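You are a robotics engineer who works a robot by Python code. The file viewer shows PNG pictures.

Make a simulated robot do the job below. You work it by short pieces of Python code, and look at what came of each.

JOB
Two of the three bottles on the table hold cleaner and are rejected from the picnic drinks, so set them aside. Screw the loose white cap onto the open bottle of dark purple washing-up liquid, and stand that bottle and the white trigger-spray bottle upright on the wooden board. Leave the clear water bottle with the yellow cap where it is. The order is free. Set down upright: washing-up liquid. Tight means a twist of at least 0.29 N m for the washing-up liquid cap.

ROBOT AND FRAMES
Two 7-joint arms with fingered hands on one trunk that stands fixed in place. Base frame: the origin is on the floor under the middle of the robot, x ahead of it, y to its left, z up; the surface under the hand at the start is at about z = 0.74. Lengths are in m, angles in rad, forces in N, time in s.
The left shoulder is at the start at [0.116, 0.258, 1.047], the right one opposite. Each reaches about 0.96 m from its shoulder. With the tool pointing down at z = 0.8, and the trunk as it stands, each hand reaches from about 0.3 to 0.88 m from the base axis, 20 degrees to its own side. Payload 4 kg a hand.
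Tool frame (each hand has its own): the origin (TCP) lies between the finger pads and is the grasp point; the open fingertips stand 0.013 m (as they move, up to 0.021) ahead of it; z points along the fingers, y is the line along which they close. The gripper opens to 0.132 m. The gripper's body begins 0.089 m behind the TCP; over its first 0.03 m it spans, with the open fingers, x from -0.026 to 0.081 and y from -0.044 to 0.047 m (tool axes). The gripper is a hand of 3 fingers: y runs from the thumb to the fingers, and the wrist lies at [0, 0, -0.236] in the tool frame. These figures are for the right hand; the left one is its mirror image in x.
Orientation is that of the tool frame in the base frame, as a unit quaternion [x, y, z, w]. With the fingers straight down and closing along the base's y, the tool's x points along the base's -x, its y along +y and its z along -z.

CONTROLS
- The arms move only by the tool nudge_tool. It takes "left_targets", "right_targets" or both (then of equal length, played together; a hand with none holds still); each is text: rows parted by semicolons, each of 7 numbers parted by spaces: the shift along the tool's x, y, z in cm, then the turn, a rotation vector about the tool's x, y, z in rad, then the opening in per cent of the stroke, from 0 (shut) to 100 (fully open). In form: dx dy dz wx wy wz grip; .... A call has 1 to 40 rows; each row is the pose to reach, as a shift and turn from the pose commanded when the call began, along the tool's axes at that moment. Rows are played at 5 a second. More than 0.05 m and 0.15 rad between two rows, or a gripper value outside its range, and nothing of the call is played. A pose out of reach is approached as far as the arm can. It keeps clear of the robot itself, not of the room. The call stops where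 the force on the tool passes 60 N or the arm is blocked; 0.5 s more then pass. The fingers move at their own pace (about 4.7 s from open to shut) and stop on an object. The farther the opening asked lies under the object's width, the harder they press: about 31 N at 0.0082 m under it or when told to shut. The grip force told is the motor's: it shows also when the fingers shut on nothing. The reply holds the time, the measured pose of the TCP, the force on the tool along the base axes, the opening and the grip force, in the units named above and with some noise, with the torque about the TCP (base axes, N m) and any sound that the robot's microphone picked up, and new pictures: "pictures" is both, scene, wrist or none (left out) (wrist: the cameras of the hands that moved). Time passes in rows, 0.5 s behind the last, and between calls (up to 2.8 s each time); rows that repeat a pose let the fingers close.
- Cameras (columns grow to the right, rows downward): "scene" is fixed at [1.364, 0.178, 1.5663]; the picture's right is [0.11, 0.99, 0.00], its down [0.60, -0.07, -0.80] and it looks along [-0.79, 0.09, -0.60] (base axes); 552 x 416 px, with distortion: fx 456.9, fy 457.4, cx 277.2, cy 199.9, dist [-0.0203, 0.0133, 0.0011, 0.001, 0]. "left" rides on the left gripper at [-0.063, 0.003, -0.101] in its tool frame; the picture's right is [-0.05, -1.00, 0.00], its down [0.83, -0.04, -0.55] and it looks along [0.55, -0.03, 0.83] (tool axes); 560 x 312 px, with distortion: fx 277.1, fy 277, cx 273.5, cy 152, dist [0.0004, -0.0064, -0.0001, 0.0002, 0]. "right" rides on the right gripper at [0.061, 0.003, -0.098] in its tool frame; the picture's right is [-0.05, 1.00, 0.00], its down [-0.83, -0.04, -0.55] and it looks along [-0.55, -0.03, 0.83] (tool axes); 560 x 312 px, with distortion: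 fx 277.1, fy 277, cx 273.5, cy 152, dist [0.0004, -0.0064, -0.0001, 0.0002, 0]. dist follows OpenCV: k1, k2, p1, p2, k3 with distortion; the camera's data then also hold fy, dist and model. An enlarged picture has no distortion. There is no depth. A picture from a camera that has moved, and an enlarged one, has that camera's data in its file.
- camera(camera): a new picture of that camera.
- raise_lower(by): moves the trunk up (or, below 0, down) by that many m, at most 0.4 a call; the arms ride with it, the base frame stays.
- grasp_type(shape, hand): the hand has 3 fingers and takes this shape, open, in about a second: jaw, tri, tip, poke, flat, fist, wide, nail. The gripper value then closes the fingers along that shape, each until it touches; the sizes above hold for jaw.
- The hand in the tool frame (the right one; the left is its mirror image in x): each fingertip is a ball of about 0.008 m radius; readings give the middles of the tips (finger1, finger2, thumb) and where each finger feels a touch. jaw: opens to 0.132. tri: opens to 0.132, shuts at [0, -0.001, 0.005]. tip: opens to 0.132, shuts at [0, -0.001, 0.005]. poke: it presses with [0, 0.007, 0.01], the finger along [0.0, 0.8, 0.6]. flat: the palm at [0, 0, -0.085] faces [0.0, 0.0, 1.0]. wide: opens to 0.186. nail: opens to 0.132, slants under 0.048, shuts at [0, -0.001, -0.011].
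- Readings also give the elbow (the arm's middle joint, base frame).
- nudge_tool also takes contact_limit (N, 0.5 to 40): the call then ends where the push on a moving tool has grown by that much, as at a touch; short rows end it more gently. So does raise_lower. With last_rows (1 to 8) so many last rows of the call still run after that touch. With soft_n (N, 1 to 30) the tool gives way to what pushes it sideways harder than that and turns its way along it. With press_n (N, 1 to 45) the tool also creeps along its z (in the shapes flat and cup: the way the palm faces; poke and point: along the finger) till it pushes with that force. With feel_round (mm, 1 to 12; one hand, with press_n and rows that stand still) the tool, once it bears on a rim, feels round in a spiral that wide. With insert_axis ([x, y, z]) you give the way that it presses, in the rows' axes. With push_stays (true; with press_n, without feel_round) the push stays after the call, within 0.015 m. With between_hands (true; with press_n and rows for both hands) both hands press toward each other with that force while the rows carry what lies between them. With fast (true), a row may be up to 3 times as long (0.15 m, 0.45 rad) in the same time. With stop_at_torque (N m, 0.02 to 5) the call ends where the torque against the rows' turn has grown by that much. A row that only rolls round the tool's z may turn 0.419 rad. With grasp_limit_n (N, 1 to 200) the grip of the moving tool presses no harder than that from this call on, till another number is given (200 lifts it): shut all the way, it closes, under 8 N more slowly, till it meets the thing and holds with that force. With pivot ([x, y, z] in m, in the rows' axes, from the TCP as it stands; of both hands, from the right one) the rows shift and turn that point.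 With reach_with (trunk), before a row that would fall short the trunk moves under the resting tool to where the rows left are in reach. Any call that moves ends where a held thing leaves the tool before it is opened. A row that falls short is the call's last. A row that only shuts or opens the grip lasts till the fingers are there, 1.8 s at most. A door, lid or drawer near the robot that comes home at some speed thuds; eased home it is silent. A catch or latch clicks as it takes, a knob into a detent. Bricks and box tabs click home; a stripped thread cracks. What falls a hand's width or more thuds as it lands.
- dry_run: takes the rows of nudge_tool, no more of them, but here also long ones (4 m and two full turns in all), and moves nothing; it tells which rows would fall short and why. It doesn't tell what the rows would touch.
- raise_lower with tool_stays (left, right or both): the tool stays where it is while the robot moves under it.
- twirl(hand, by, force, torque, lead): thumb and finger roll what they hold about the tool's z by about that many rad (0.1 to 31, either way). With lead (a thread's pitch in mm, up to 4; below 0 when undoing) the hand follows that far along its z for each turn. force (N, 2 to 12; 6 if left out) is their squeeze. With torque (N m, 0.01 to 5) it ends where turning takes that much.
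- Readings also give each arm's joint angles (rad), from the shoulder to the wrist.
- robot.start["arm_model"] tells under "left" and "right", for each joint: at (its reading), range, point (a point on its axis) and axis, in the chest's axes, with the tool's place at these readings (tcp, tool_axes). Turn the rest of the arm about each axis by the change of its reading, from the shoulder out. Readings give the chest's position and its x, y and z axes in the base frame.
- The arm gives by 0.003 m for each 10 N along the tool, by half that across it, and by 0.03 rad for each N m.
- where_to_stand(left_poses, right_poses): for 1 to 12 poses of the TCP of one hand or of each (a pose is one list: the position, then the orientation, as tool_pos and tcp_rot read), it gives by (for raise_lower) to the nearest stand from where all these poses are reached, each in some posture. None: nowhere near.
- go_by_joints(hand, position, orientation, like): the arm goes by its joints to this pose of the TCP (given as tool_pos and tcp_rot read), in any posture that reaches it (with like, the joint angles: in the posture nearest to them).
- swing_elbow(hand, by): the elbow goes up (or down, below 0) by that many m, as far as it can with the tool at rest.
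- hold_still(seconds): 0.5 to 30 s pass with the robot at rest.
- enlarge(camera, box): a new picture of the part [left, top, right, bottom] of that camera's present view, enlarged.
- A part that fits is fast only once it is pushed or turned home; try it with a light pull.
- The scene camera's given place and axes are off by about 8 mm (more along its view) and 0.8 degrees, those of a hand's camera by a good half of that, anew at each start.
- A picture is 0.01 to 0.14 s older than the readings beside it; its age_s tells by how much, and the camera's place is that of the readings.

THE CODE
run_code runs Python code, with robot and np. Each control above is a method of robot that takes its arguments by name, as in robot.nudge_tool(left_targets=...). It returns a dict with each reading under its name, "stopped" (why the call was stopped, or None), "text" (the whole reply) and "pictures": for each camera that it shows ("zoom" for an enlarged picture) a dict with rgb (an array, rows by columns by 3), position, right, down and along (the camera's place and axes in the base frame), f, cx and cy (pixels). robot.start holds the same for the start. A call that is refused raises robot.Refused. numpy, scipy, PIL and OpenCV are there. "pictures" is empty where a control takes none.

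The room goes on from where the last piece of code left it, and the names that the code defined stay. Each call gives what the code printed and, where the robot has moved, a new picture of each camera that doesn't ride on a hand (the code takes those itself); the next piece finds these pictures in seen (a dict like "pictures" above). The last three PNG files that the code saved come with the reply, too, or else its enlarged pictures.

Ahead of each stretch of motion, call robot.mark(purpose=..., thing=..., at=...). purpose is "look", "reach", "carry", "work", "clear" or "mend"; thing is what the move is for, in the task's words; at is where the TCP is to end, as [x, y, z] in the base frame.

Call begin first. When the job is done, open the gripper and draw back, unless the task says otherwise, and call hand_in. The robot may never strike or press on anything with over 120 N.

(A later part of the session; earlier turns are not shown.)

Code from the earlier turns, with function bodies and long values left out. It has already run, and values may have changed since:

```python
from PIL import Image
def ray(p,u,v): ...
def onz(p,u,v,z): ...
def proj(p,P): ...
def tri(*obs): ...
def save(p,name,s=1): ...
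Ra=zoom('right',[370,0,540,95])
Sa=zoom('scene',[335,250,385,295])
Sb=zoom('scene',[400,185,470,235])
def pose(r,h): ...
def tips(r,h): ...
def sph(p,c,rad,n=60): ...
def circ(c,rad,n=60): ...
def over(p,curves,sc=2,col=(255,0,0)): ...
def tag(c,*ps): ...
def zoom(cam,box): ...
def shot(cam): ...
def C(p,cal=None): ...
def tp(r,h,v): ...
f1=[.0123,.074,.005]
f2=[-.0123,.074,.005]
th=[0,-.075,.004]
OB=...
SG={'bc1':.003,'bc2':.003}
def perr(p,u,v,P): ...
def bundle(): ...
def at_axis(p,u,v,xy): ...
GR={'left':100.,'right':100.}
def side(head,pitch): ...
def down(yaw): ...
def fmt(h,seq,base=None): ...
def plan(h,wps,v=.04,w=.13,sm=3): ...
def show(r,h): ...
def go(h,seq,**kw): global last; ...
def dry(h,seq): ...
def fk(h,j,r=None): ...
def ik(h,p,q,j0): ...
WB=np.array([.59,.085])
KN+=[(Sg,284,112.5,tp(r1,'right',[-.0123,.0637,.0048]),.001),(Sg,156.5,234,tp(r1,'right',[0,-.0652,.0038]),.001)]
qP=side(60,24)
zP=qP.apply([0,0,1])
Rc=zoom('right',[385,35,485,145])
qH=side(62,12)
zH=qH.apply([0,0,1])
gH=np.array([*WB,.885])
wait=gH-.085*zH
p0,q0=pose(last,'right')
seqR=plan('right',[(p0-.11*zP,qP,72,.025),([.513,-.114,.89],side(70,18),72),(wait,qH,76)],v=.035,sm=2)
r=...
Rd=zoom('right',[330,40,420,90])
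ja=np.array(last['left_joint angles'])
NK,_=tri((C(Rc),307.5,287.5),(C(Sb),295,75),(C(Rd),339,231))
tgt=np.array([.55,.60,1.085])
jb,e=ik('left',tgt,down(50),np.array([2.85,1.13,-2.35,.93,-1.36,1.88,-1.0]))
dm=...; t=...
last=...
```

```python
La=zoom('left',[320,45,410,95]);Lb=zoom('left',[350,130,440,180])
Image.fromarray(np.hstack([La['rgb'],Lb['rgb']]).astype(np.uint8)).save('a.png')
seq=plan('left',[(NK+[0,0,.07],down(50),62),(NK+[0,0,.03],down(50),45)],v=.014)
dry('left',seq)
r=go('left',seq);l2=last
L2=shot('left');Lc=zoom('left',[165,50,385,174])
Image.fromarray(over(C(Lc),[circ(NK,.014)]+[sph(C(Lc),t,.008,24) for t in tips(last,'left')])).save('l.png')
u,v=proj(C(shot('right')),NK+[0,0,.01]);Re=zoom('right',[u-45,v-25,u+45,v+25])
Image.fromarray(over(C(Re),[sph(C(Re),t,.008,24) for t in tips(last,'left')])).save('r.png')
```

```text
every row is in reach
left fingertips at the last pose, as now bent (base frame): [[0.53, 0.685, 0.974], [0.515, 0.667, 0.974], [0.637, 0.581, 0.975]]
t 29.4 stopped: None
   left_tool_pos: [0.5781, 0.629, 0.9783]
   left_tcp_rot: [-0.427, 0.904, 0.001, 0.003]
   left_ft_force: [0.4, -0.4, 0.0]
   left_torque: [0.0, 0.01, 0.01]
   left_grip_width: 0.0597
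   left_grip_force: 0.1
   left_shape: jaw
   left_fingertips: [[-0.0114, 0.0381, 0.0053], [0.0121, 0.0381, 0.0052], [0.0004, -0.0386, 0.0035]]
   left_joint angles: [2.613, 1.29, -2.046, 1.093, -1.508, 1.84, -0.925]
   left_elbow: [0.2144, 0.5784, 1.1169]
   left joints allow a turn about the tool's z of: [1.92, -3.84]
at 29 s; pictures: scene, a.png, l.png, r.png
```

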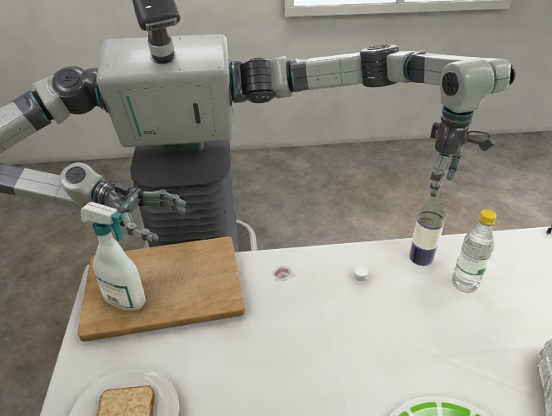

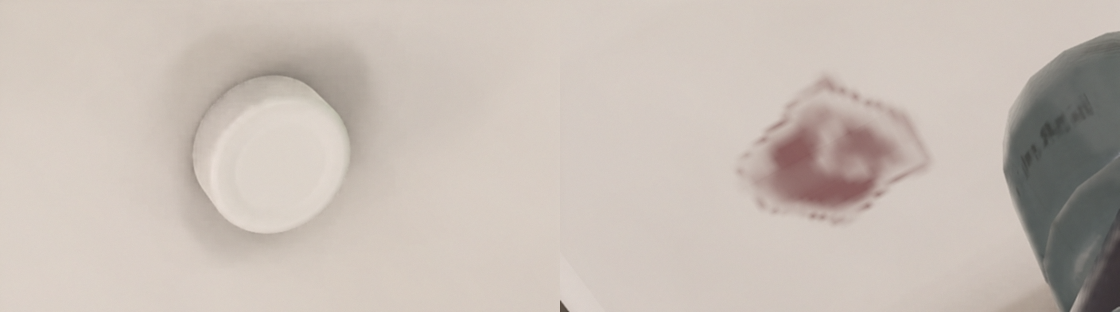

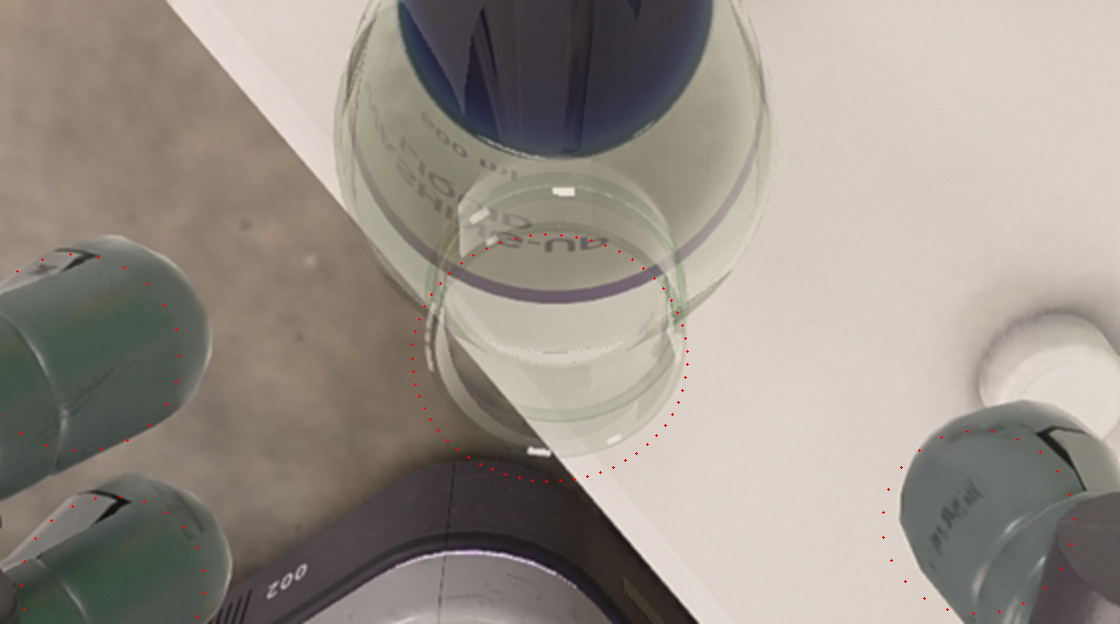

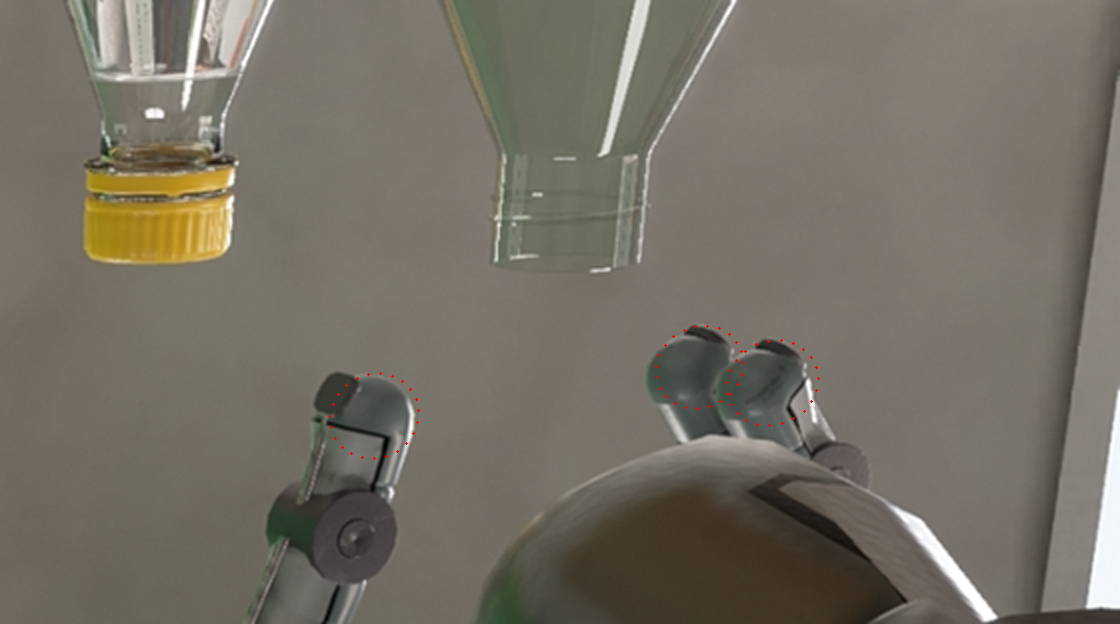

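```python
OB['cap']+=[(La,279,166),(Rc,249,51.5)];OB['t_st1'].append((Lb,371,161));SG['t_st2']=.002;OB['t_st2'].append((Lb,266,76))
OB['neck']=[(Rc,307.5,287.5),(Sb,295,75),(Rd,339,231),(Lc,277.2,170)]
KN+=[(Re,184,209,tp(l2,'left',[0,-.039,.004]),.0015)]
PT=bundle()
nk=onz(C(Lc),277.2,170,PT['neck'][2]);print(nk)
gN=nk+[0,0,-.0065]+down(50).apply([0,-.0015,0])
if np.linalg.norm(nk-NK)<.004:
    seq=plan('left',[(gN,down(50),36)],v=.01,sm=2);seq.append(seq[-1])
    r=go('left',seq,contact_limit=5)
    print(gN)
    save(zoom('left',[165,70,385,194]),'l.png',2);save(zoom('right',[u-45,v-25,u+45,v+25]),'r.png',2)
```

```text
kn scene [-0.3 -0.4]; kn scene [1.  0.2]; kn scene [-0.5 -0.3]; kn scene [-0.2  0.6]; kn left [-0. -1.]; kn left [0.3 0.6]; kn left [ 0.2 -0.3]; kn right [ 0.  -0.7]; kn right [0.1 0.5]; kn right [-0.   0.1]; kn scene [-0.  -0.2]; kn scene [-0.6  0.3]; kn right [-0.  -0.5]; 
 cap [0.62   0.4597 0.7588] [[0.2, 1.6], [-0.2, -0.1], [0.1, -0.2], [1.5, -0.4]]
 t_st1 [0.6142 0.2516 0.7419] [[-0.0, -0.0], [-0.1, 0.2], [-0.2, -0.1]]
 t_st2 [0.6009 0.2992 0.7418] [[-0.8, 0.6], [1.3, -0.8], [-0.0, 0.8]]
 bc1 [0.7019 0.1701 0.7568] [[-0.2, 0.0], [0.2, -0.1]]
 bc2 [ 0.7346 -0.1817  0.7599] [[-0.7, 0.2], [0.7, 0.2]]
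 watercap [0.6724 0.7036 0.9554] [[-0.0, -0.0], [-0.0, -0.0]]
 neck [0.5792 0.6293 0.949 ] [[0.3, -1.0], [0.5, 0.0], [-1.4, 0.2], [-0.9, 1.2]]
 {'scene': array([-0.0012,  0.001 , -0.0089, -0.0067, -0.0053,  0.0042]), 'left': array([ 0.0008, -0.0034,  0.0013,  0.0014, -0.0009, -0.0001]), 'right': array([ 0.0023,  0.0017, -0.0125,  0.0008, -0.0004,  0.0049])} table 0.7418174958758075
[0.5808 0.6299 0.949 ]
t 31.4 stopped: None
   left_tool_pos: [0.5826, 0.6285, 0.9436]
   left_tcp_rot: [-0.422, 0.907, -0.004, -0.002]
   left_ft_force: [-0.4, 0.0, 0.7]
   left_torque: [0.0, -0.02, 0.02]
   left_grip_width: 0.0469
   left_grip_force: 0.1
   left_shape: jaw
   left_fingertips: [[-0.0117, 0.0322, 0.0049], [0.0116, 0.0318, 0.0051], [0.0003, -0.033, 0.0034]]
   left_joint angles: [2.55, 1.316, -2.047, 1.122, -1.492, 1.778, -0.925]
   left_elbow: [0.2164, 0.5823, 1.1049]
   left joints allow a turn about the tool's z of: [1.92, -3.84]
[0.5819 0.6289 0.9425]
at 31 s; pictures: scene, l.png, r.png
```

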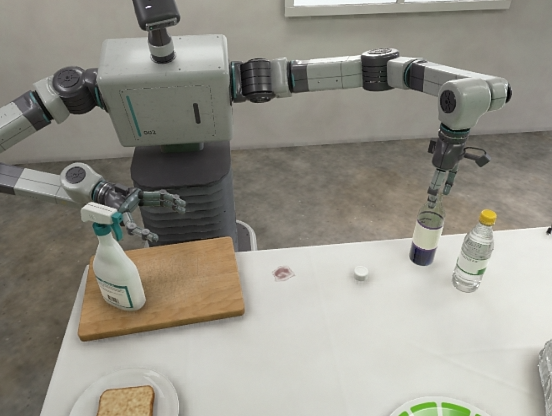

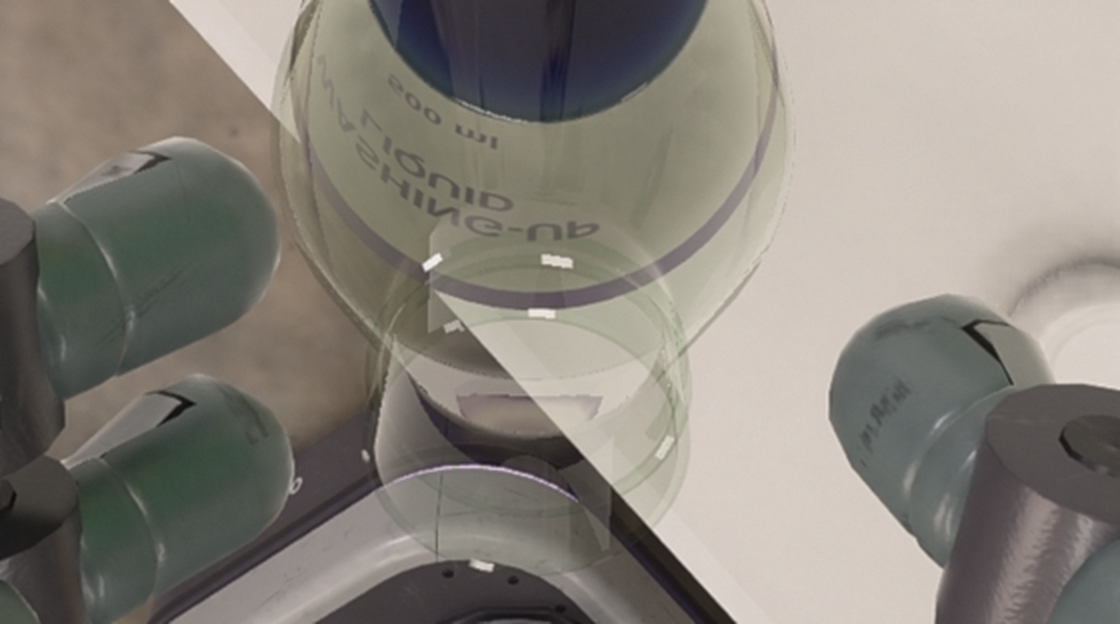

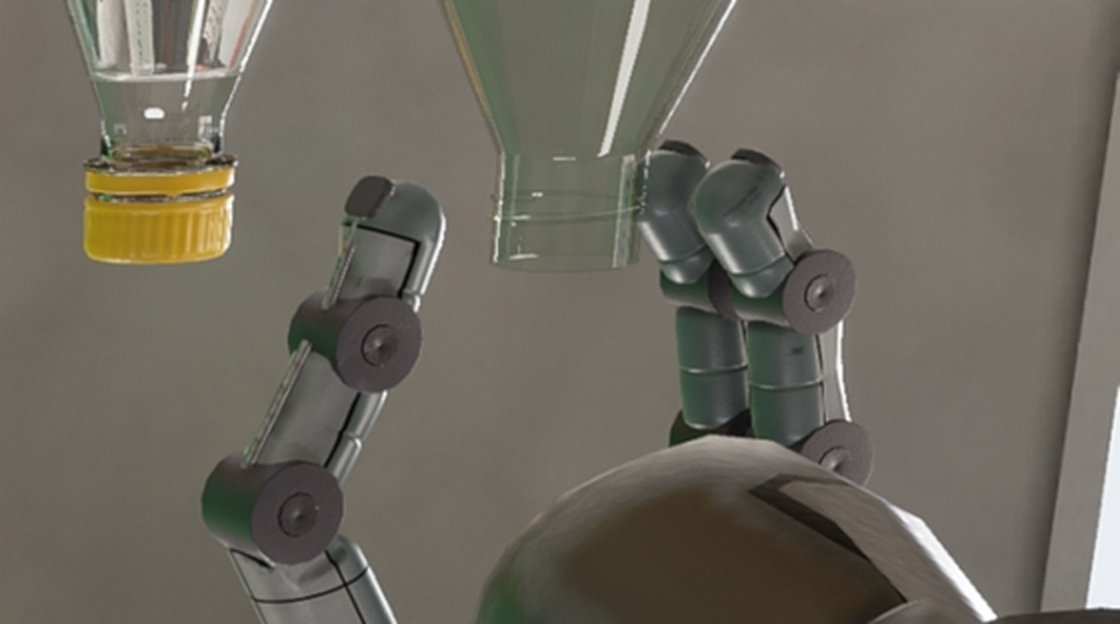

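```python
Rf0=zoom('right',[u-45,v-25,u+45,v+25])
last=robot.nudge_tool(left_targets='0 0 0 0 0 0 0',grasp_limit_n=20);GR['left']=0;show(last,'left');l3=last
Ld=zoom('left',[165,70,385,194]);save(Ld,'l.png',2);Rf=zoom('right',[u-45,v-25,u+45,v+25]);save(Rf,'r.png',2);save(zoom('scene',[400,185,470,235]),'a.png')
```

```text
t 33.2 stopped: None
   left_tool_pos: [0.5827, 0.6287, 0.9432]
   left_tcp_rot: [-0.421, 0.907, -0.003, -0.002]
   left_ft_force: [-0.6, -0.4, -0.3]
   left_mean force: [-0.07, 0.06, 0.21]
   left_torque: [-0.01, 0.03, 0.0]
   left_grip_width: 0.0192
   left_grip_force: 14.0
   left_shape: jaw
   left_fingertips: [[-0.0118, 0.017, 0.0055], [0.0119, 0.0189, 0.0055], [-0.0004, -0.016, 0.0045]]
   left_touch: [[-0.0078, 0.0132, 0.0044], [0.0085, 0.0137, 0.0046], [0.0003, -0.0101, 0.0038]]
   left_joint angles: [2.55, 1.316, -2.047, 1.122, -1.494, 1.777, -0.925]
   left_elbow: [0.2164, 0.5823, 1.1049]
   left joints allow a turn about the tool's z of: [1.92, -3.84]
at 33 s; pictures: scene, l.png, r.png, a.png
```

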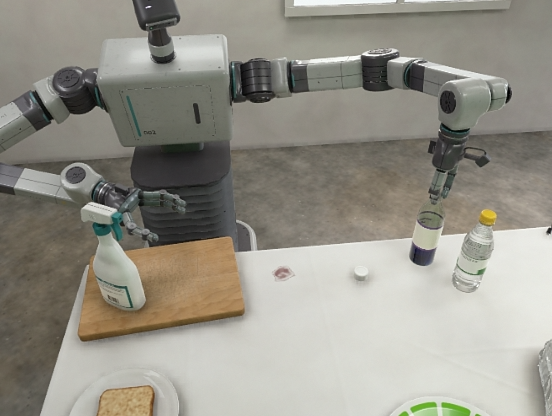

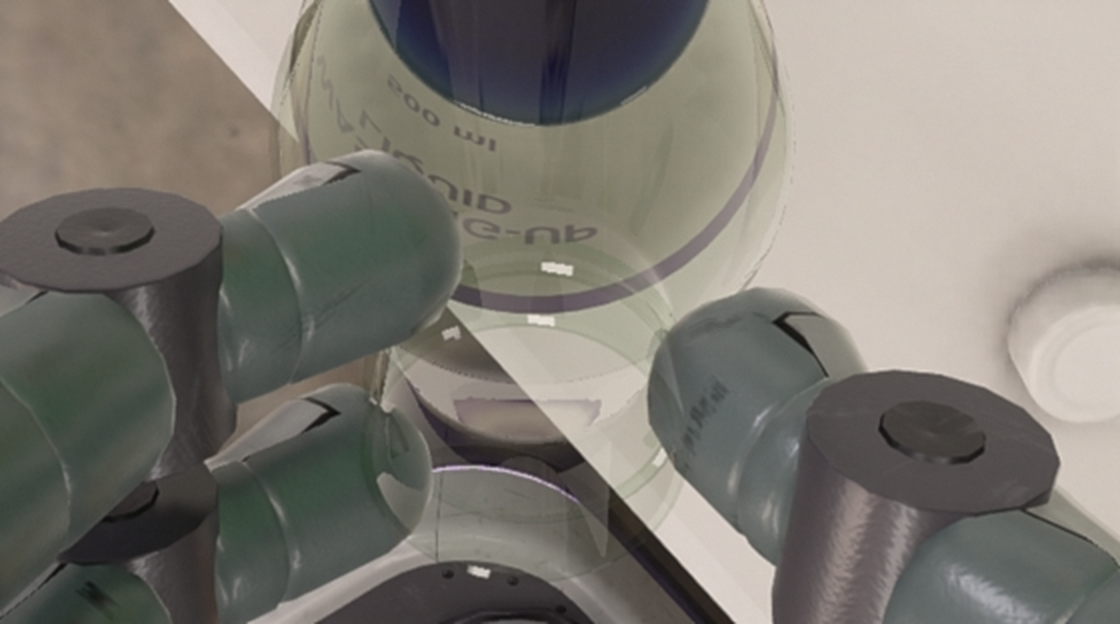

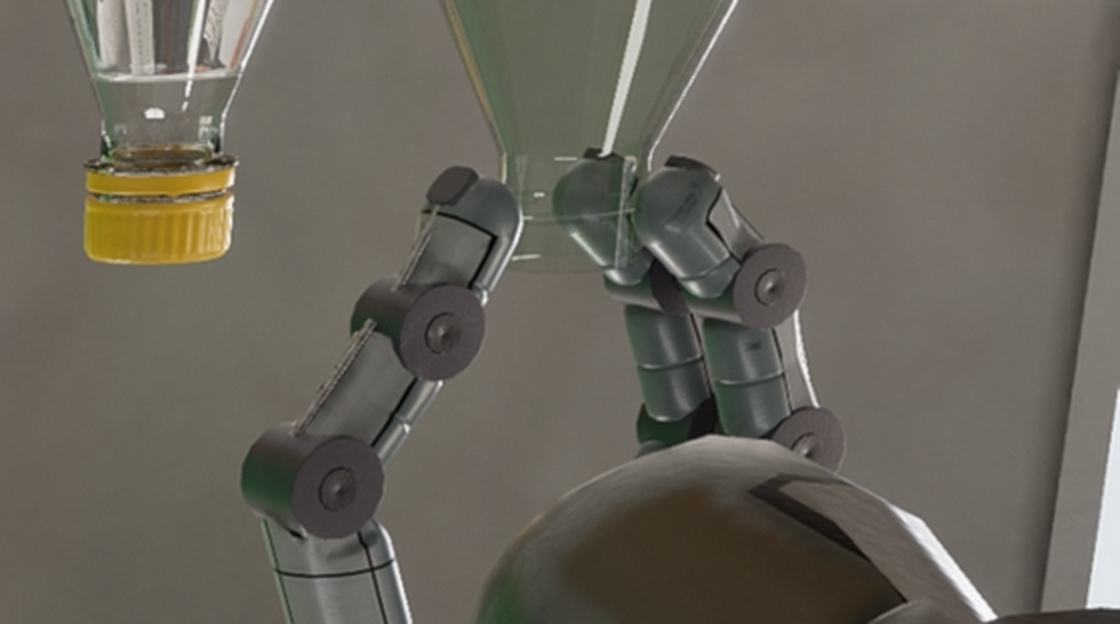

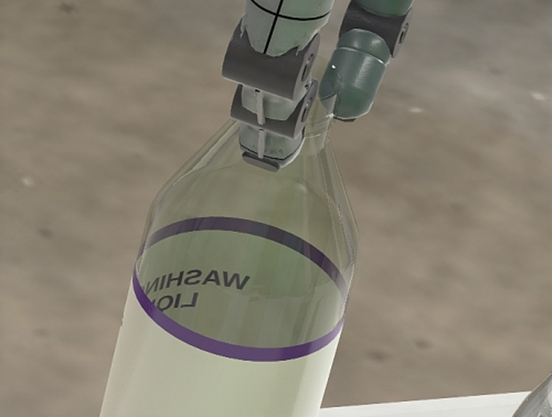

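```python
p0,q0=pose(last,'left')
seq=plan('left',[(p0+[0,0,.06],q0,0,.012),([*WB,p0[2]+.06],q0,0),([*WB,p0[2]+.04],q0,0,.012)],v=.03,sm=5)
t=robot.dry_run(left_targets=fmt('left',seq))['text'];print(len(seq),t)
if 'every row' in t:
    robot.mark(purpose='carry',thing='bottle of washing-up liquid',at=[*WB.tolist(),.964])
    r=go('left',seq)
    save(zoom('left',[165,70,385,194]),'l.png',2);save(shot('right'),'r.png',2);save(zoom('scene',[60,150,280,315]),'a.png',2)
```

```text
30 every row is in reach
left fingertips at the last pose, as now bent (base frame): [[0.584, 0.105, 0.976], [0.567, 0.088, 0.976], [0.601, 0.074, 0.977]]
t 40.3 stopped: None
   left_tool_pos: [0.5884, 0.0832, 0.9822]
   left_tcp_rot: [-0.421, 0.907, -0.003, -0.002]
   left_ft_force: [-0.4, 0.4, -2.3]
   left_torque: [0.01, -0.03, -0.02]
   left_grip_width: 0.0179
   left_grip_force: 19.5
   left_shape: jaw
   left_fingertips: [[-0.0118, 0.017, 0.0055], [0.0119, 0.0189, 0.0055], [-0.0004, -0.016, 0.0045]]
   left_touch: [[-0.008, 0.0128, 0.0053], [0.009, 0.0139, 0.0055], [0.0014, -0.0098, 0.0039]]
   left_joint angles: [2.48, 0.522, -1.92, 1.515, -1.073, 1.56, 0.202]
   left_elbow: [0.3833, 0.4018, 1.2085]
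   left joints allow a turn about the tool's z of: [3.142, -2.967]
at 40 s; pictures: scene, l.png, r.png, a.png
```

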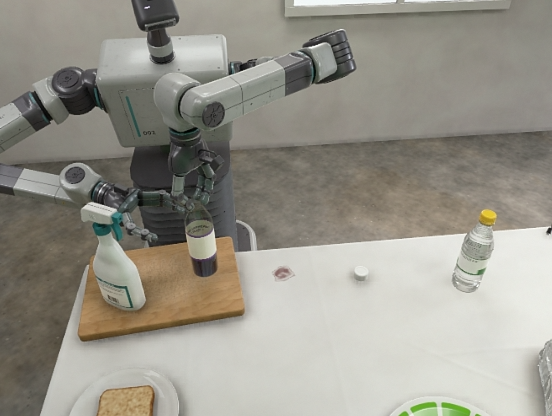

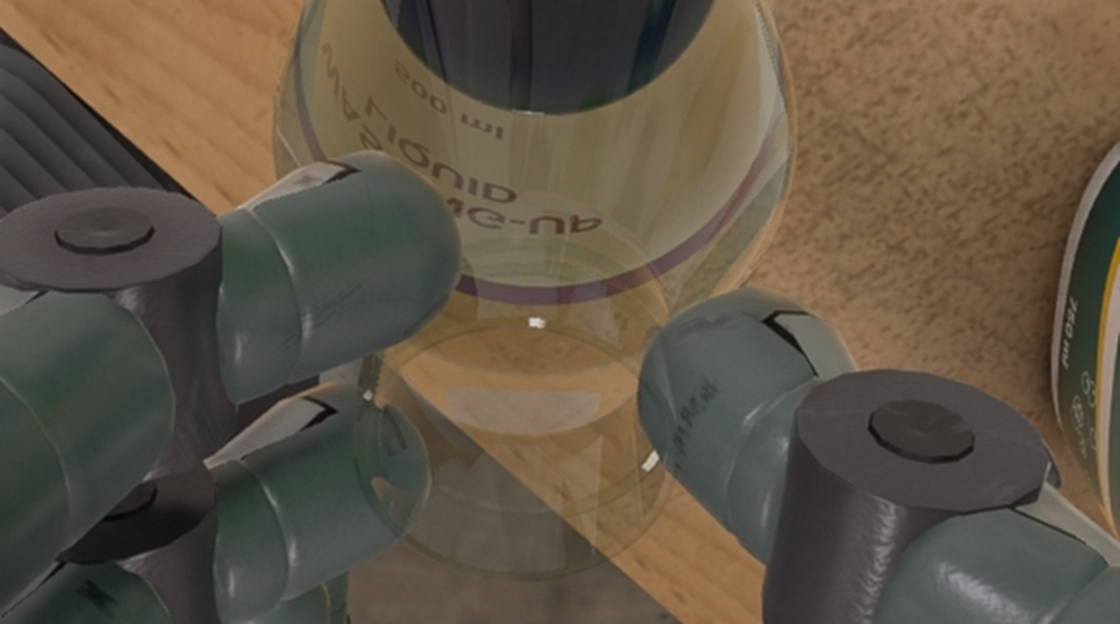

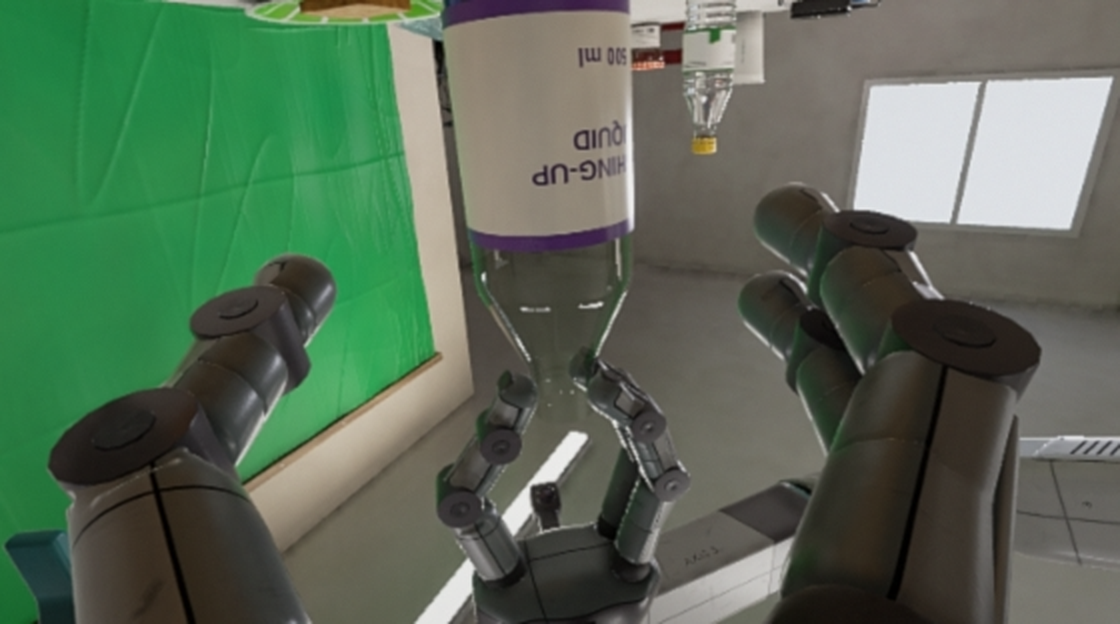

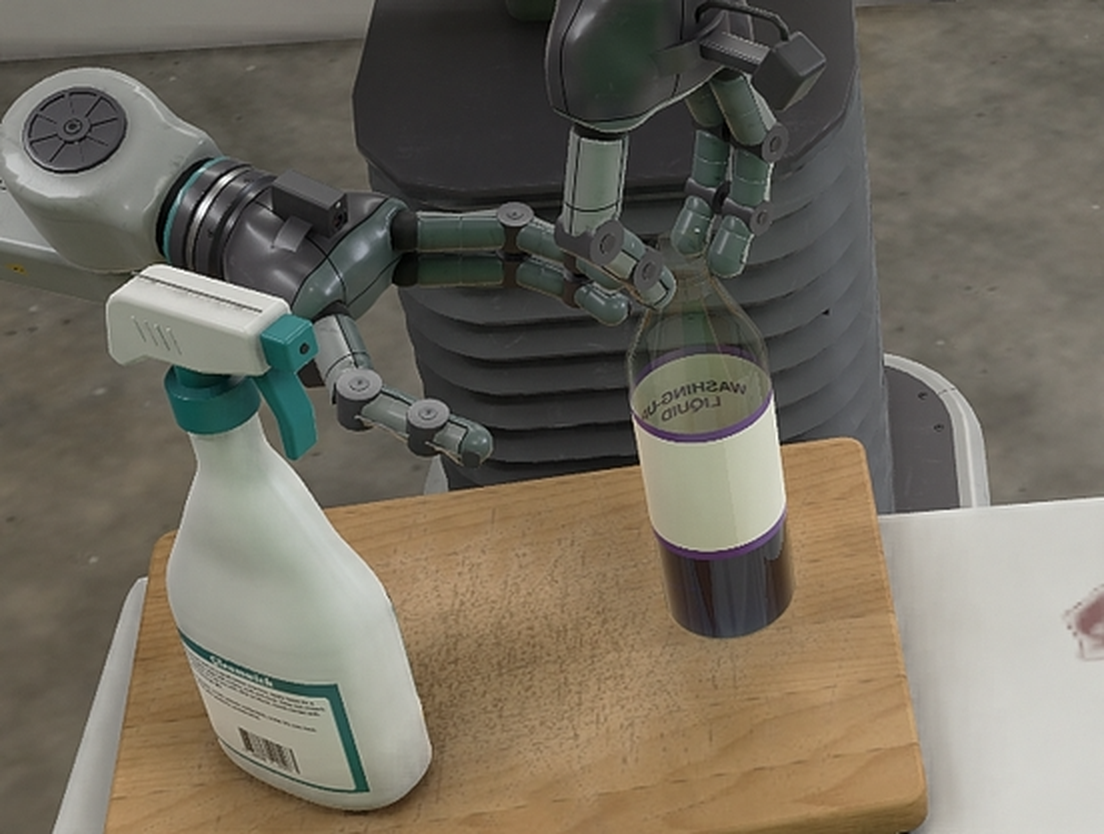

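```python
p0,q0=pose(last,'left')
seq=[(p0-[0,0,d],q0,0) for d in [.004,.008,.012,.0145,.016,.0175,.019,.0205,.022,.0235,.025,.0265]]
r=go('left',seq,contact_limit=2.5);l4=last
save(zoom('left',[165,70,385,194]),'l.png',2);save(shot('right'),'r.png',2)
```

```text
t 42.2 stopped: stopped in row 7 (left hand): the force on the tool changed by as much as was asked; the commanded pose now lies on the row's line, as far along as the tool got
   left_tool_pos: [0.5879, 0.0848, 0.9661]
   left_tcp_rot: [-0.421, 0.907, -0.002, -0.001]
   left_ft_force: [0.3, 0.1, -1.9]
   left_torque: [0.0, 0.02, 0.02]
   left_grip_width: 0.0181
   left_grip_force: 19.9
   left_shape: jaw
   left_fingertips: [[-0.0118, 0.017, 0.0055], [0.0119, 0.0189, 0.0055], [-0.0004, -0.016, 0.0045]]
   left_touch: [[-0.0078, 0.0133, 0.0041], [0.0086, 0.0142, 0.0041], [0.0012, -0.0095, 0.0035]]
   left_joint angles: [2.459, 0.531, -1.925, 1.534, -1.093, 1.538, 0.211]
   left_elbow: [0.3817, 0.4035, 1.2039]
   left joints allow a turn about the tool's z of: [3.142, -2.967]
   stopped in row 7 (left hand): the force on the tool changed by as much as was asked; the commanded pose now lies on the row's line, as far along as the tool got
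at 42 s; pictures: scene, l.png, r.png
```

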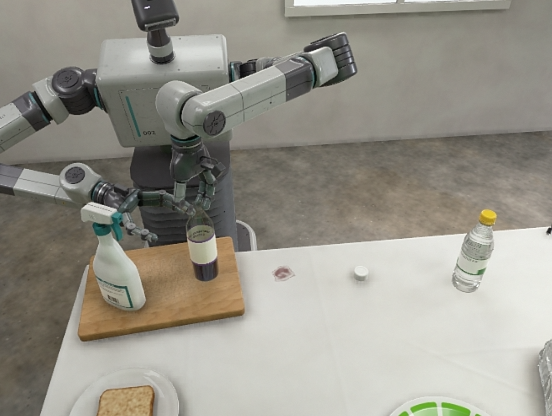

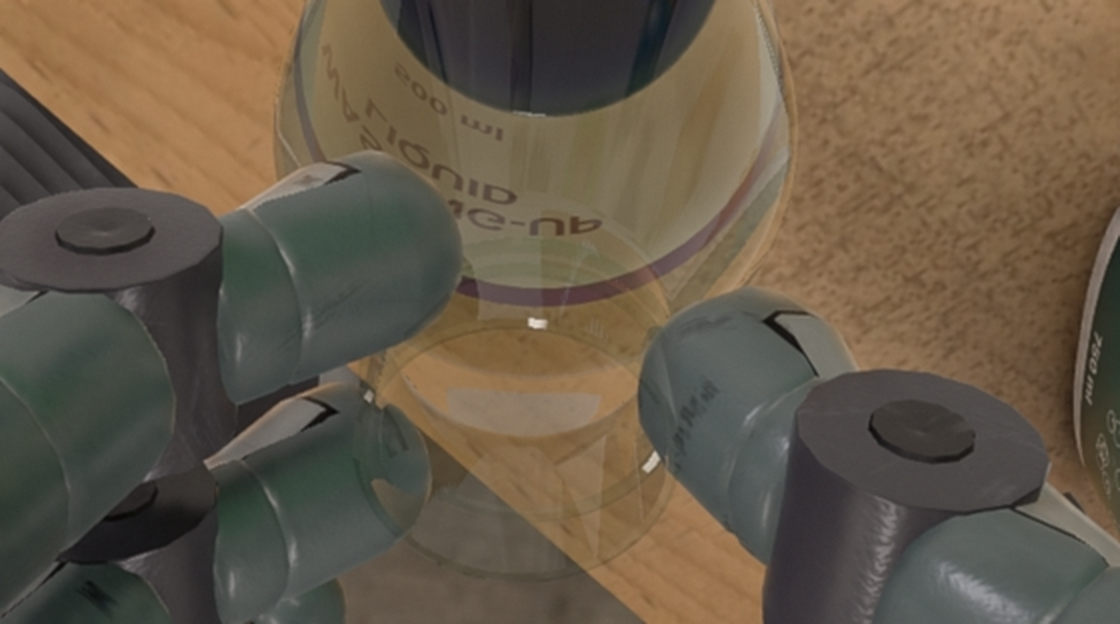

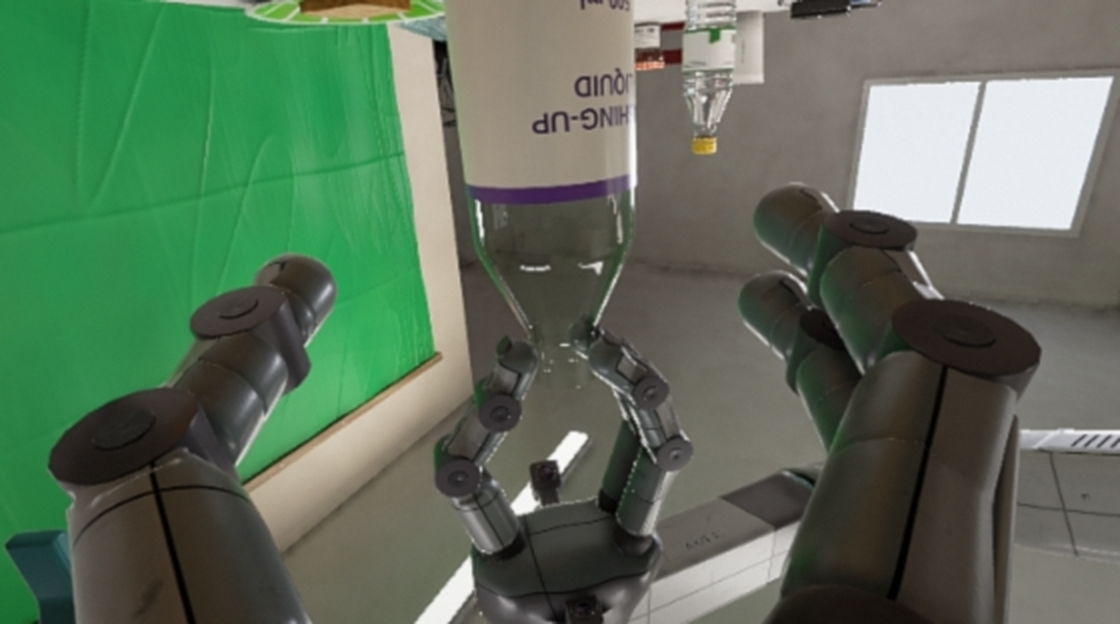

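```python
p0,q0=pose(last,'left')
robot.mark(purpose='clear',thing='bottle of washing-up liquid',at=(p0-[0,0,.001]).tolist())
r=go('left',[(p0-[0,0,.001],q0,0),(p0-[0,0,.001],q0,40)]);l5=last
Le=zoom('left',[165,70,385,194]);Rg=zoom('right',[170,90,380,207]);Si=zoom('scene',[150,195,270,285])
nb=tp(l4,'left',[.0007,.0037,0]);nb[2]=.949+.0215;print(nb)
def bottle(n): return [circ(n,.013),circ(n-[0,0,.02],.013),circ(n-[0,0,.058],.0312),circ(n-[0,0,.207],.0312)]
Image.fromarray(over(C(Le),bottle(nb))).save('l.png');Image.fromarray(over(C(Rg),bottle(nb))).save('r.png');Image.fromarray(over(C(Si),bottle(nb))).save('a.png')
```

```text
t 43.6 stopped: None
   left_tool_pos: [0.5878, 0.0843, 0.9639]
   left_tcp_rot: [-0.421, 0.907, -0.002, -0.001]
   left_ft_force: [0.7, 0.2, -0.5]
   left_torque: [0.01, 0.02, -0.02]
   left_grip_width: 0.0522
   left_grip_force: 0.0
   left_shape: jaw
   left_fingertips: [[-0.0121, 0.0344, 0.0042], [0.0115, 0.0354, 0.0047], [-0.0005, -0.0349, 0.0038]]
   left_joint angles: [2.457, 0.529, -1.925, 1.536, -1.094, 1.534, 0.213]
   left_elbow: [0.3817, 0.4035, 1.2039]
   left joints allow a turn about the tool's z of: [3.142, -2.967]
[0.5846 0.0867 0.9705]
at 44 s; pictures: scene, l.png, r.png, a.png
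```

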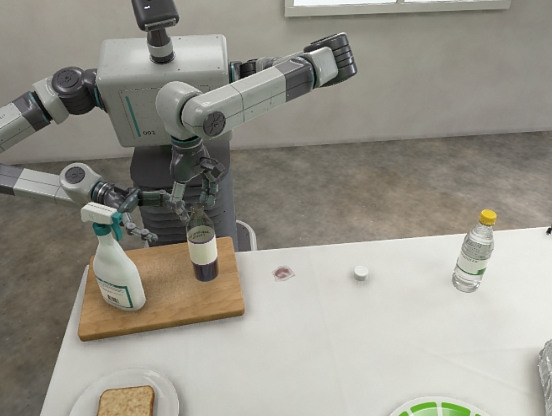

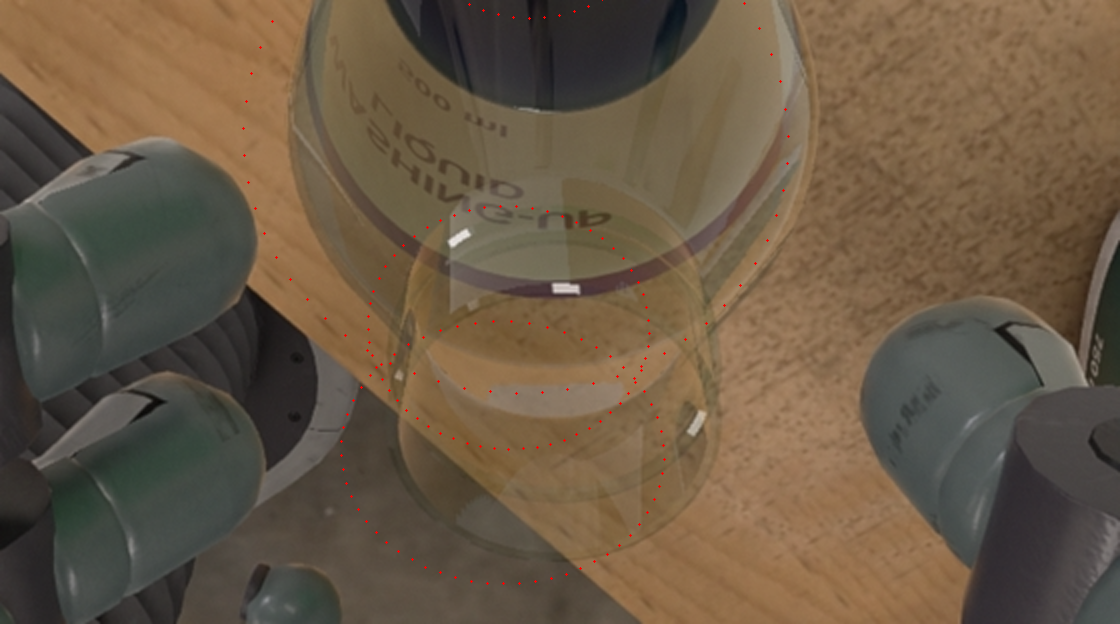

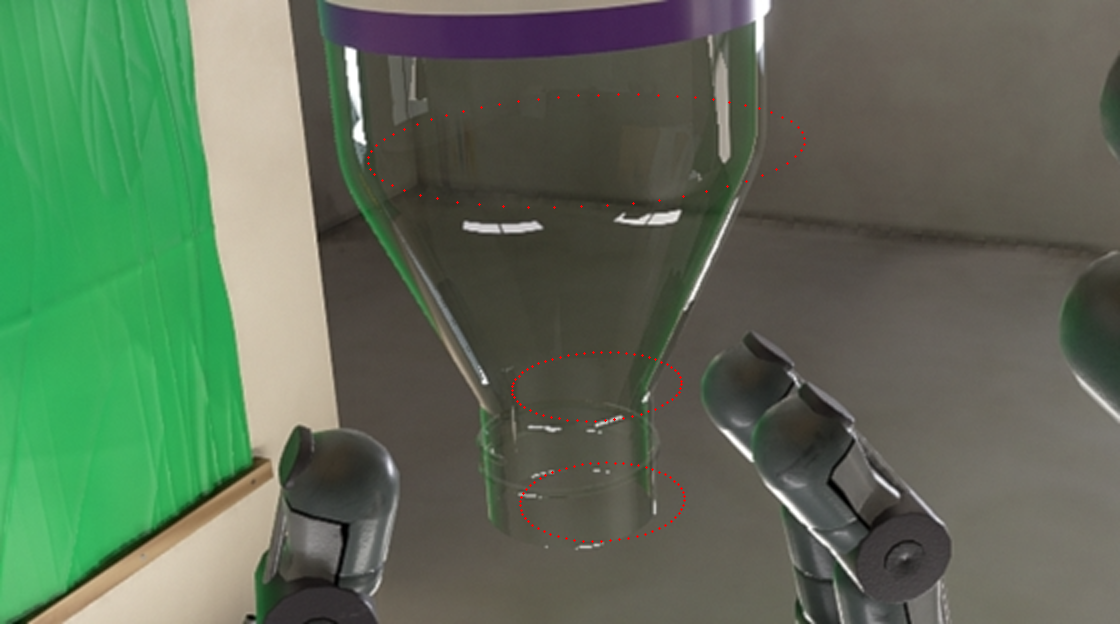

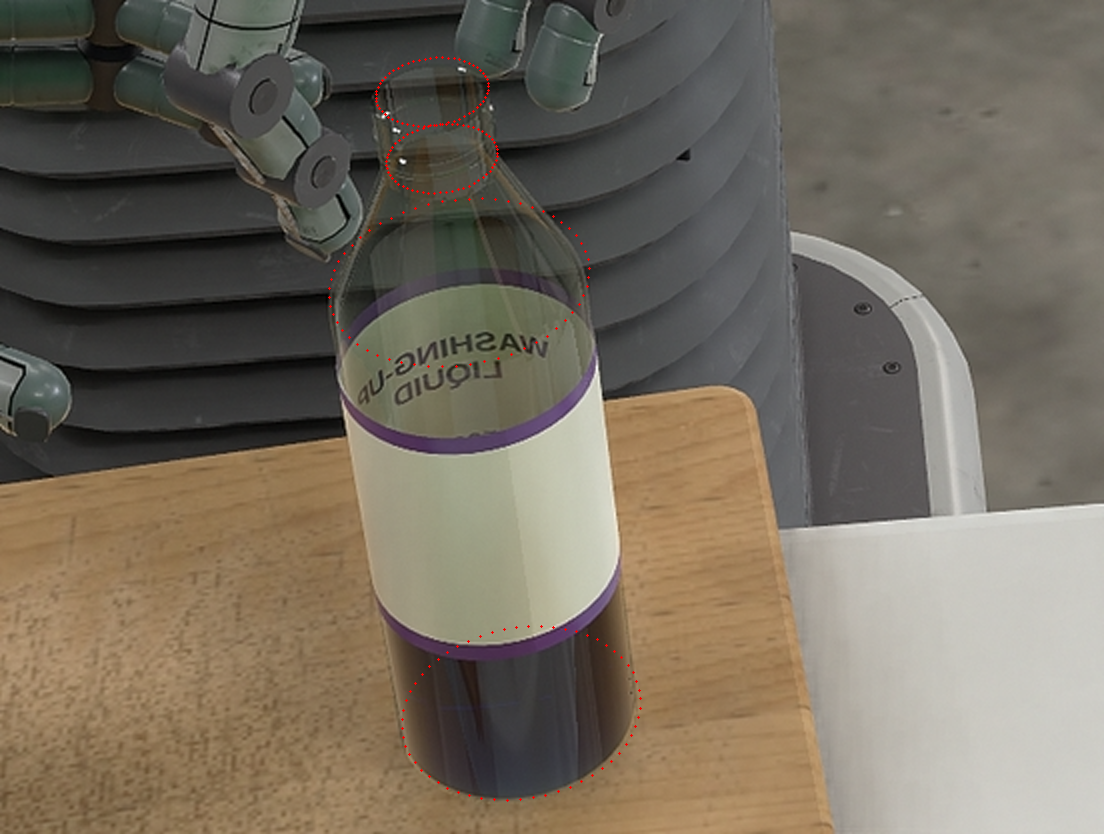

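```python
nb,e=tri((C(Le),276.2,216),(C(Rg),286,256),(C(Si),215.3,49.5));print(nb,e)
print(onz(C(Le),276.2,216,.9705),onz(C(Rg),286,256,.9705))
qH=side(61,8);zH=qH.apply([0,0,1]);yH=qH.apply([0,1,0])
nr=at_axis(Rg,286,256,nb);print(nr,at_axis(Rg,274,80,nb))
gH=np.array([nr[0],nr[1],.889])-.003*zH
seq=plan('right',[(gH,qH,68)],v=.022,sm=3)
t=robot.dry_run(right_targets=fmt('right',seq))['text'];print(t)
if 'every row' in t:
    robot.mark(purpose='reach',thing='bottle of washing-up liquid',at=gH.tolist())
    r=go('right',seq);print(gH)
    Rh=shot('right');Image.fromarray(over(C(Rh),bottle(nr)+[circ([nr[0],nr[1],.889],.0312)])).save('r.png');save(shot('left'),'l.png',2)
```

```text
[0.5906 0.0872 0.9733] [np.float64(0.0006465988641480978), np.float64(0.000903223237466249), np.float64(0.0006719387009790974)]
[0.5895 0.0864 0.9705] [0.587  0.0812 0.9705]
[0.5904 0.0873 0.9743] [0.591  0.087  0.9157]
every row is in reach
right fingertips at the last pose, as now bent (base frame): [[0.54, 0.118, 0.877], [0.543, 0.121, 0.901], [0.642, 0.061, 0.89]]
t 45.6 stopped: None
   right_tool_pos: [0.5887, 0.0839, 0.8903]
   right_tcp_rot: [-0.383, 0.65, 0.334, 0.565]
   right_ft_force: [-0.5, 0.8, 0.6]
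   right_torque: [0.01, 0.02, -0.01]
   right_grip_width: 0.0885
   right_grip_force: 0.1
   right_shape: jaw
   right_fingertips: [[0.0123, 0.0537, 0.0054], [-0.0113, 0.0527, 0.0055], [0.0, -0.0534, 0.0036]]
   right_joint angles: [1.271, 0.766, -1.44, 2.124, -0.168, -0.291, -0.36]
   right_elbow: [0.3339, -0.4714, 0.8938]
   right joints allow a turn about the tool's z of: [4.189, -4.363]
[0.589  0.0847 0.8894]
at 46 s; pictures: scene, r.png, l.png
```

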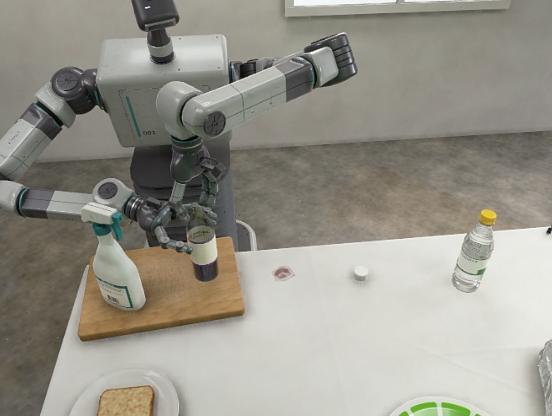

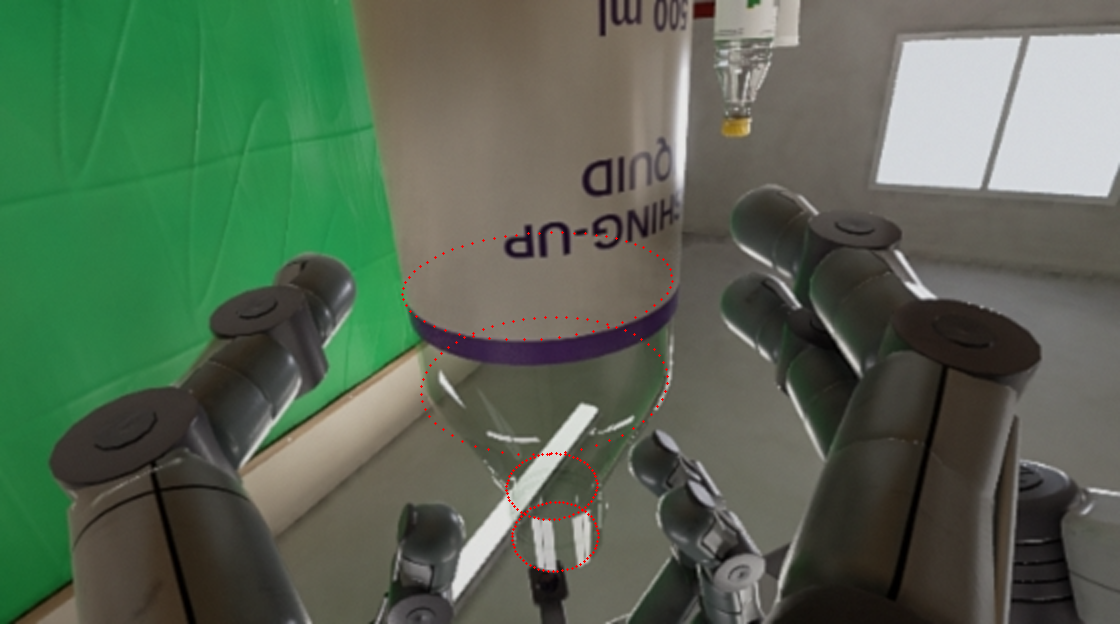

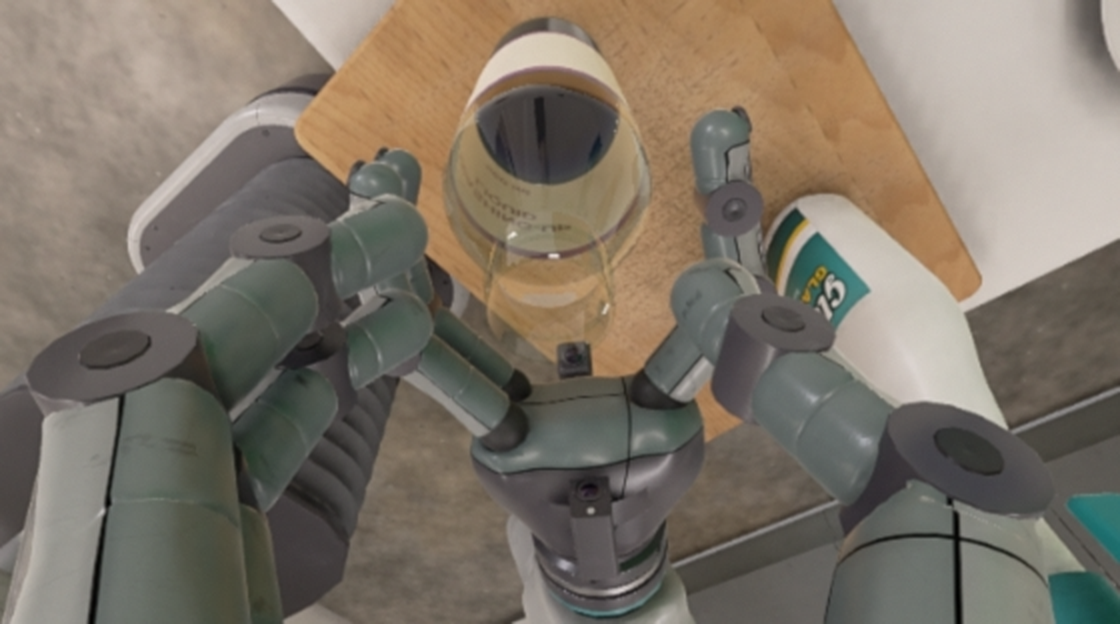

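```python
last=robot.nudge_tool(right_targets='0 0 0 0 0 0 34');GR['right']=34;show(last,'right');l6=last
print(last['left_tool_pos'],last['left_tcp_rot'])
Lf=zoom('left',[200,110,350,194]);Ri=zoom('right',[205,222,355,306]);Sj=zoom('scene',[170,193,240,245])
save(Lf,'l.png',2);save(Ri,'r.png',2);save(Sj,'a.png',2)
```

```text
t 47.1 stopped: None
   right_tool_pos: [0.5887, 0.0839, 0.8904]
   right_tcp_rot: [-0.383, 0.65, 0.334, 0.565]
   right_ft_force: [-0.3, 0.1, 0.5]
   right_mean force: [-0.08, -0.1, 0.02]
   right_torque: [0.02, -0.02, 0.01]
   right_grip_width: 0.0542
   right_grip_force: 31.2
   right_shape: jaw
   right_fingertips: [[0.0119, 0.034, 0.0056], [-0.0126, 0.0335, 0.0055], [-0.0003, -0.0369, 0.0032]]
   right_touch: [[0.0122, 0.0292, 0.0045], [-0.0115, 0.0279, 0.0046], [0.0001, -0.0313, 0.0048]]
   right_joint angles: [1.271, 0.766, -1.44, 2.124, -0.166, -0.291, -0.36]
   right_elbow: [0.3339, -0.4714, 0.8938]
   right joints allow a turn about the tool's z of: [4.189, -4.363]
[0.5879, 0.0847, 0.964] [-0.422, 0.906, -0.003, -0.001]
at 47 s; pictures: scene, l.png, r.png, a.png
```

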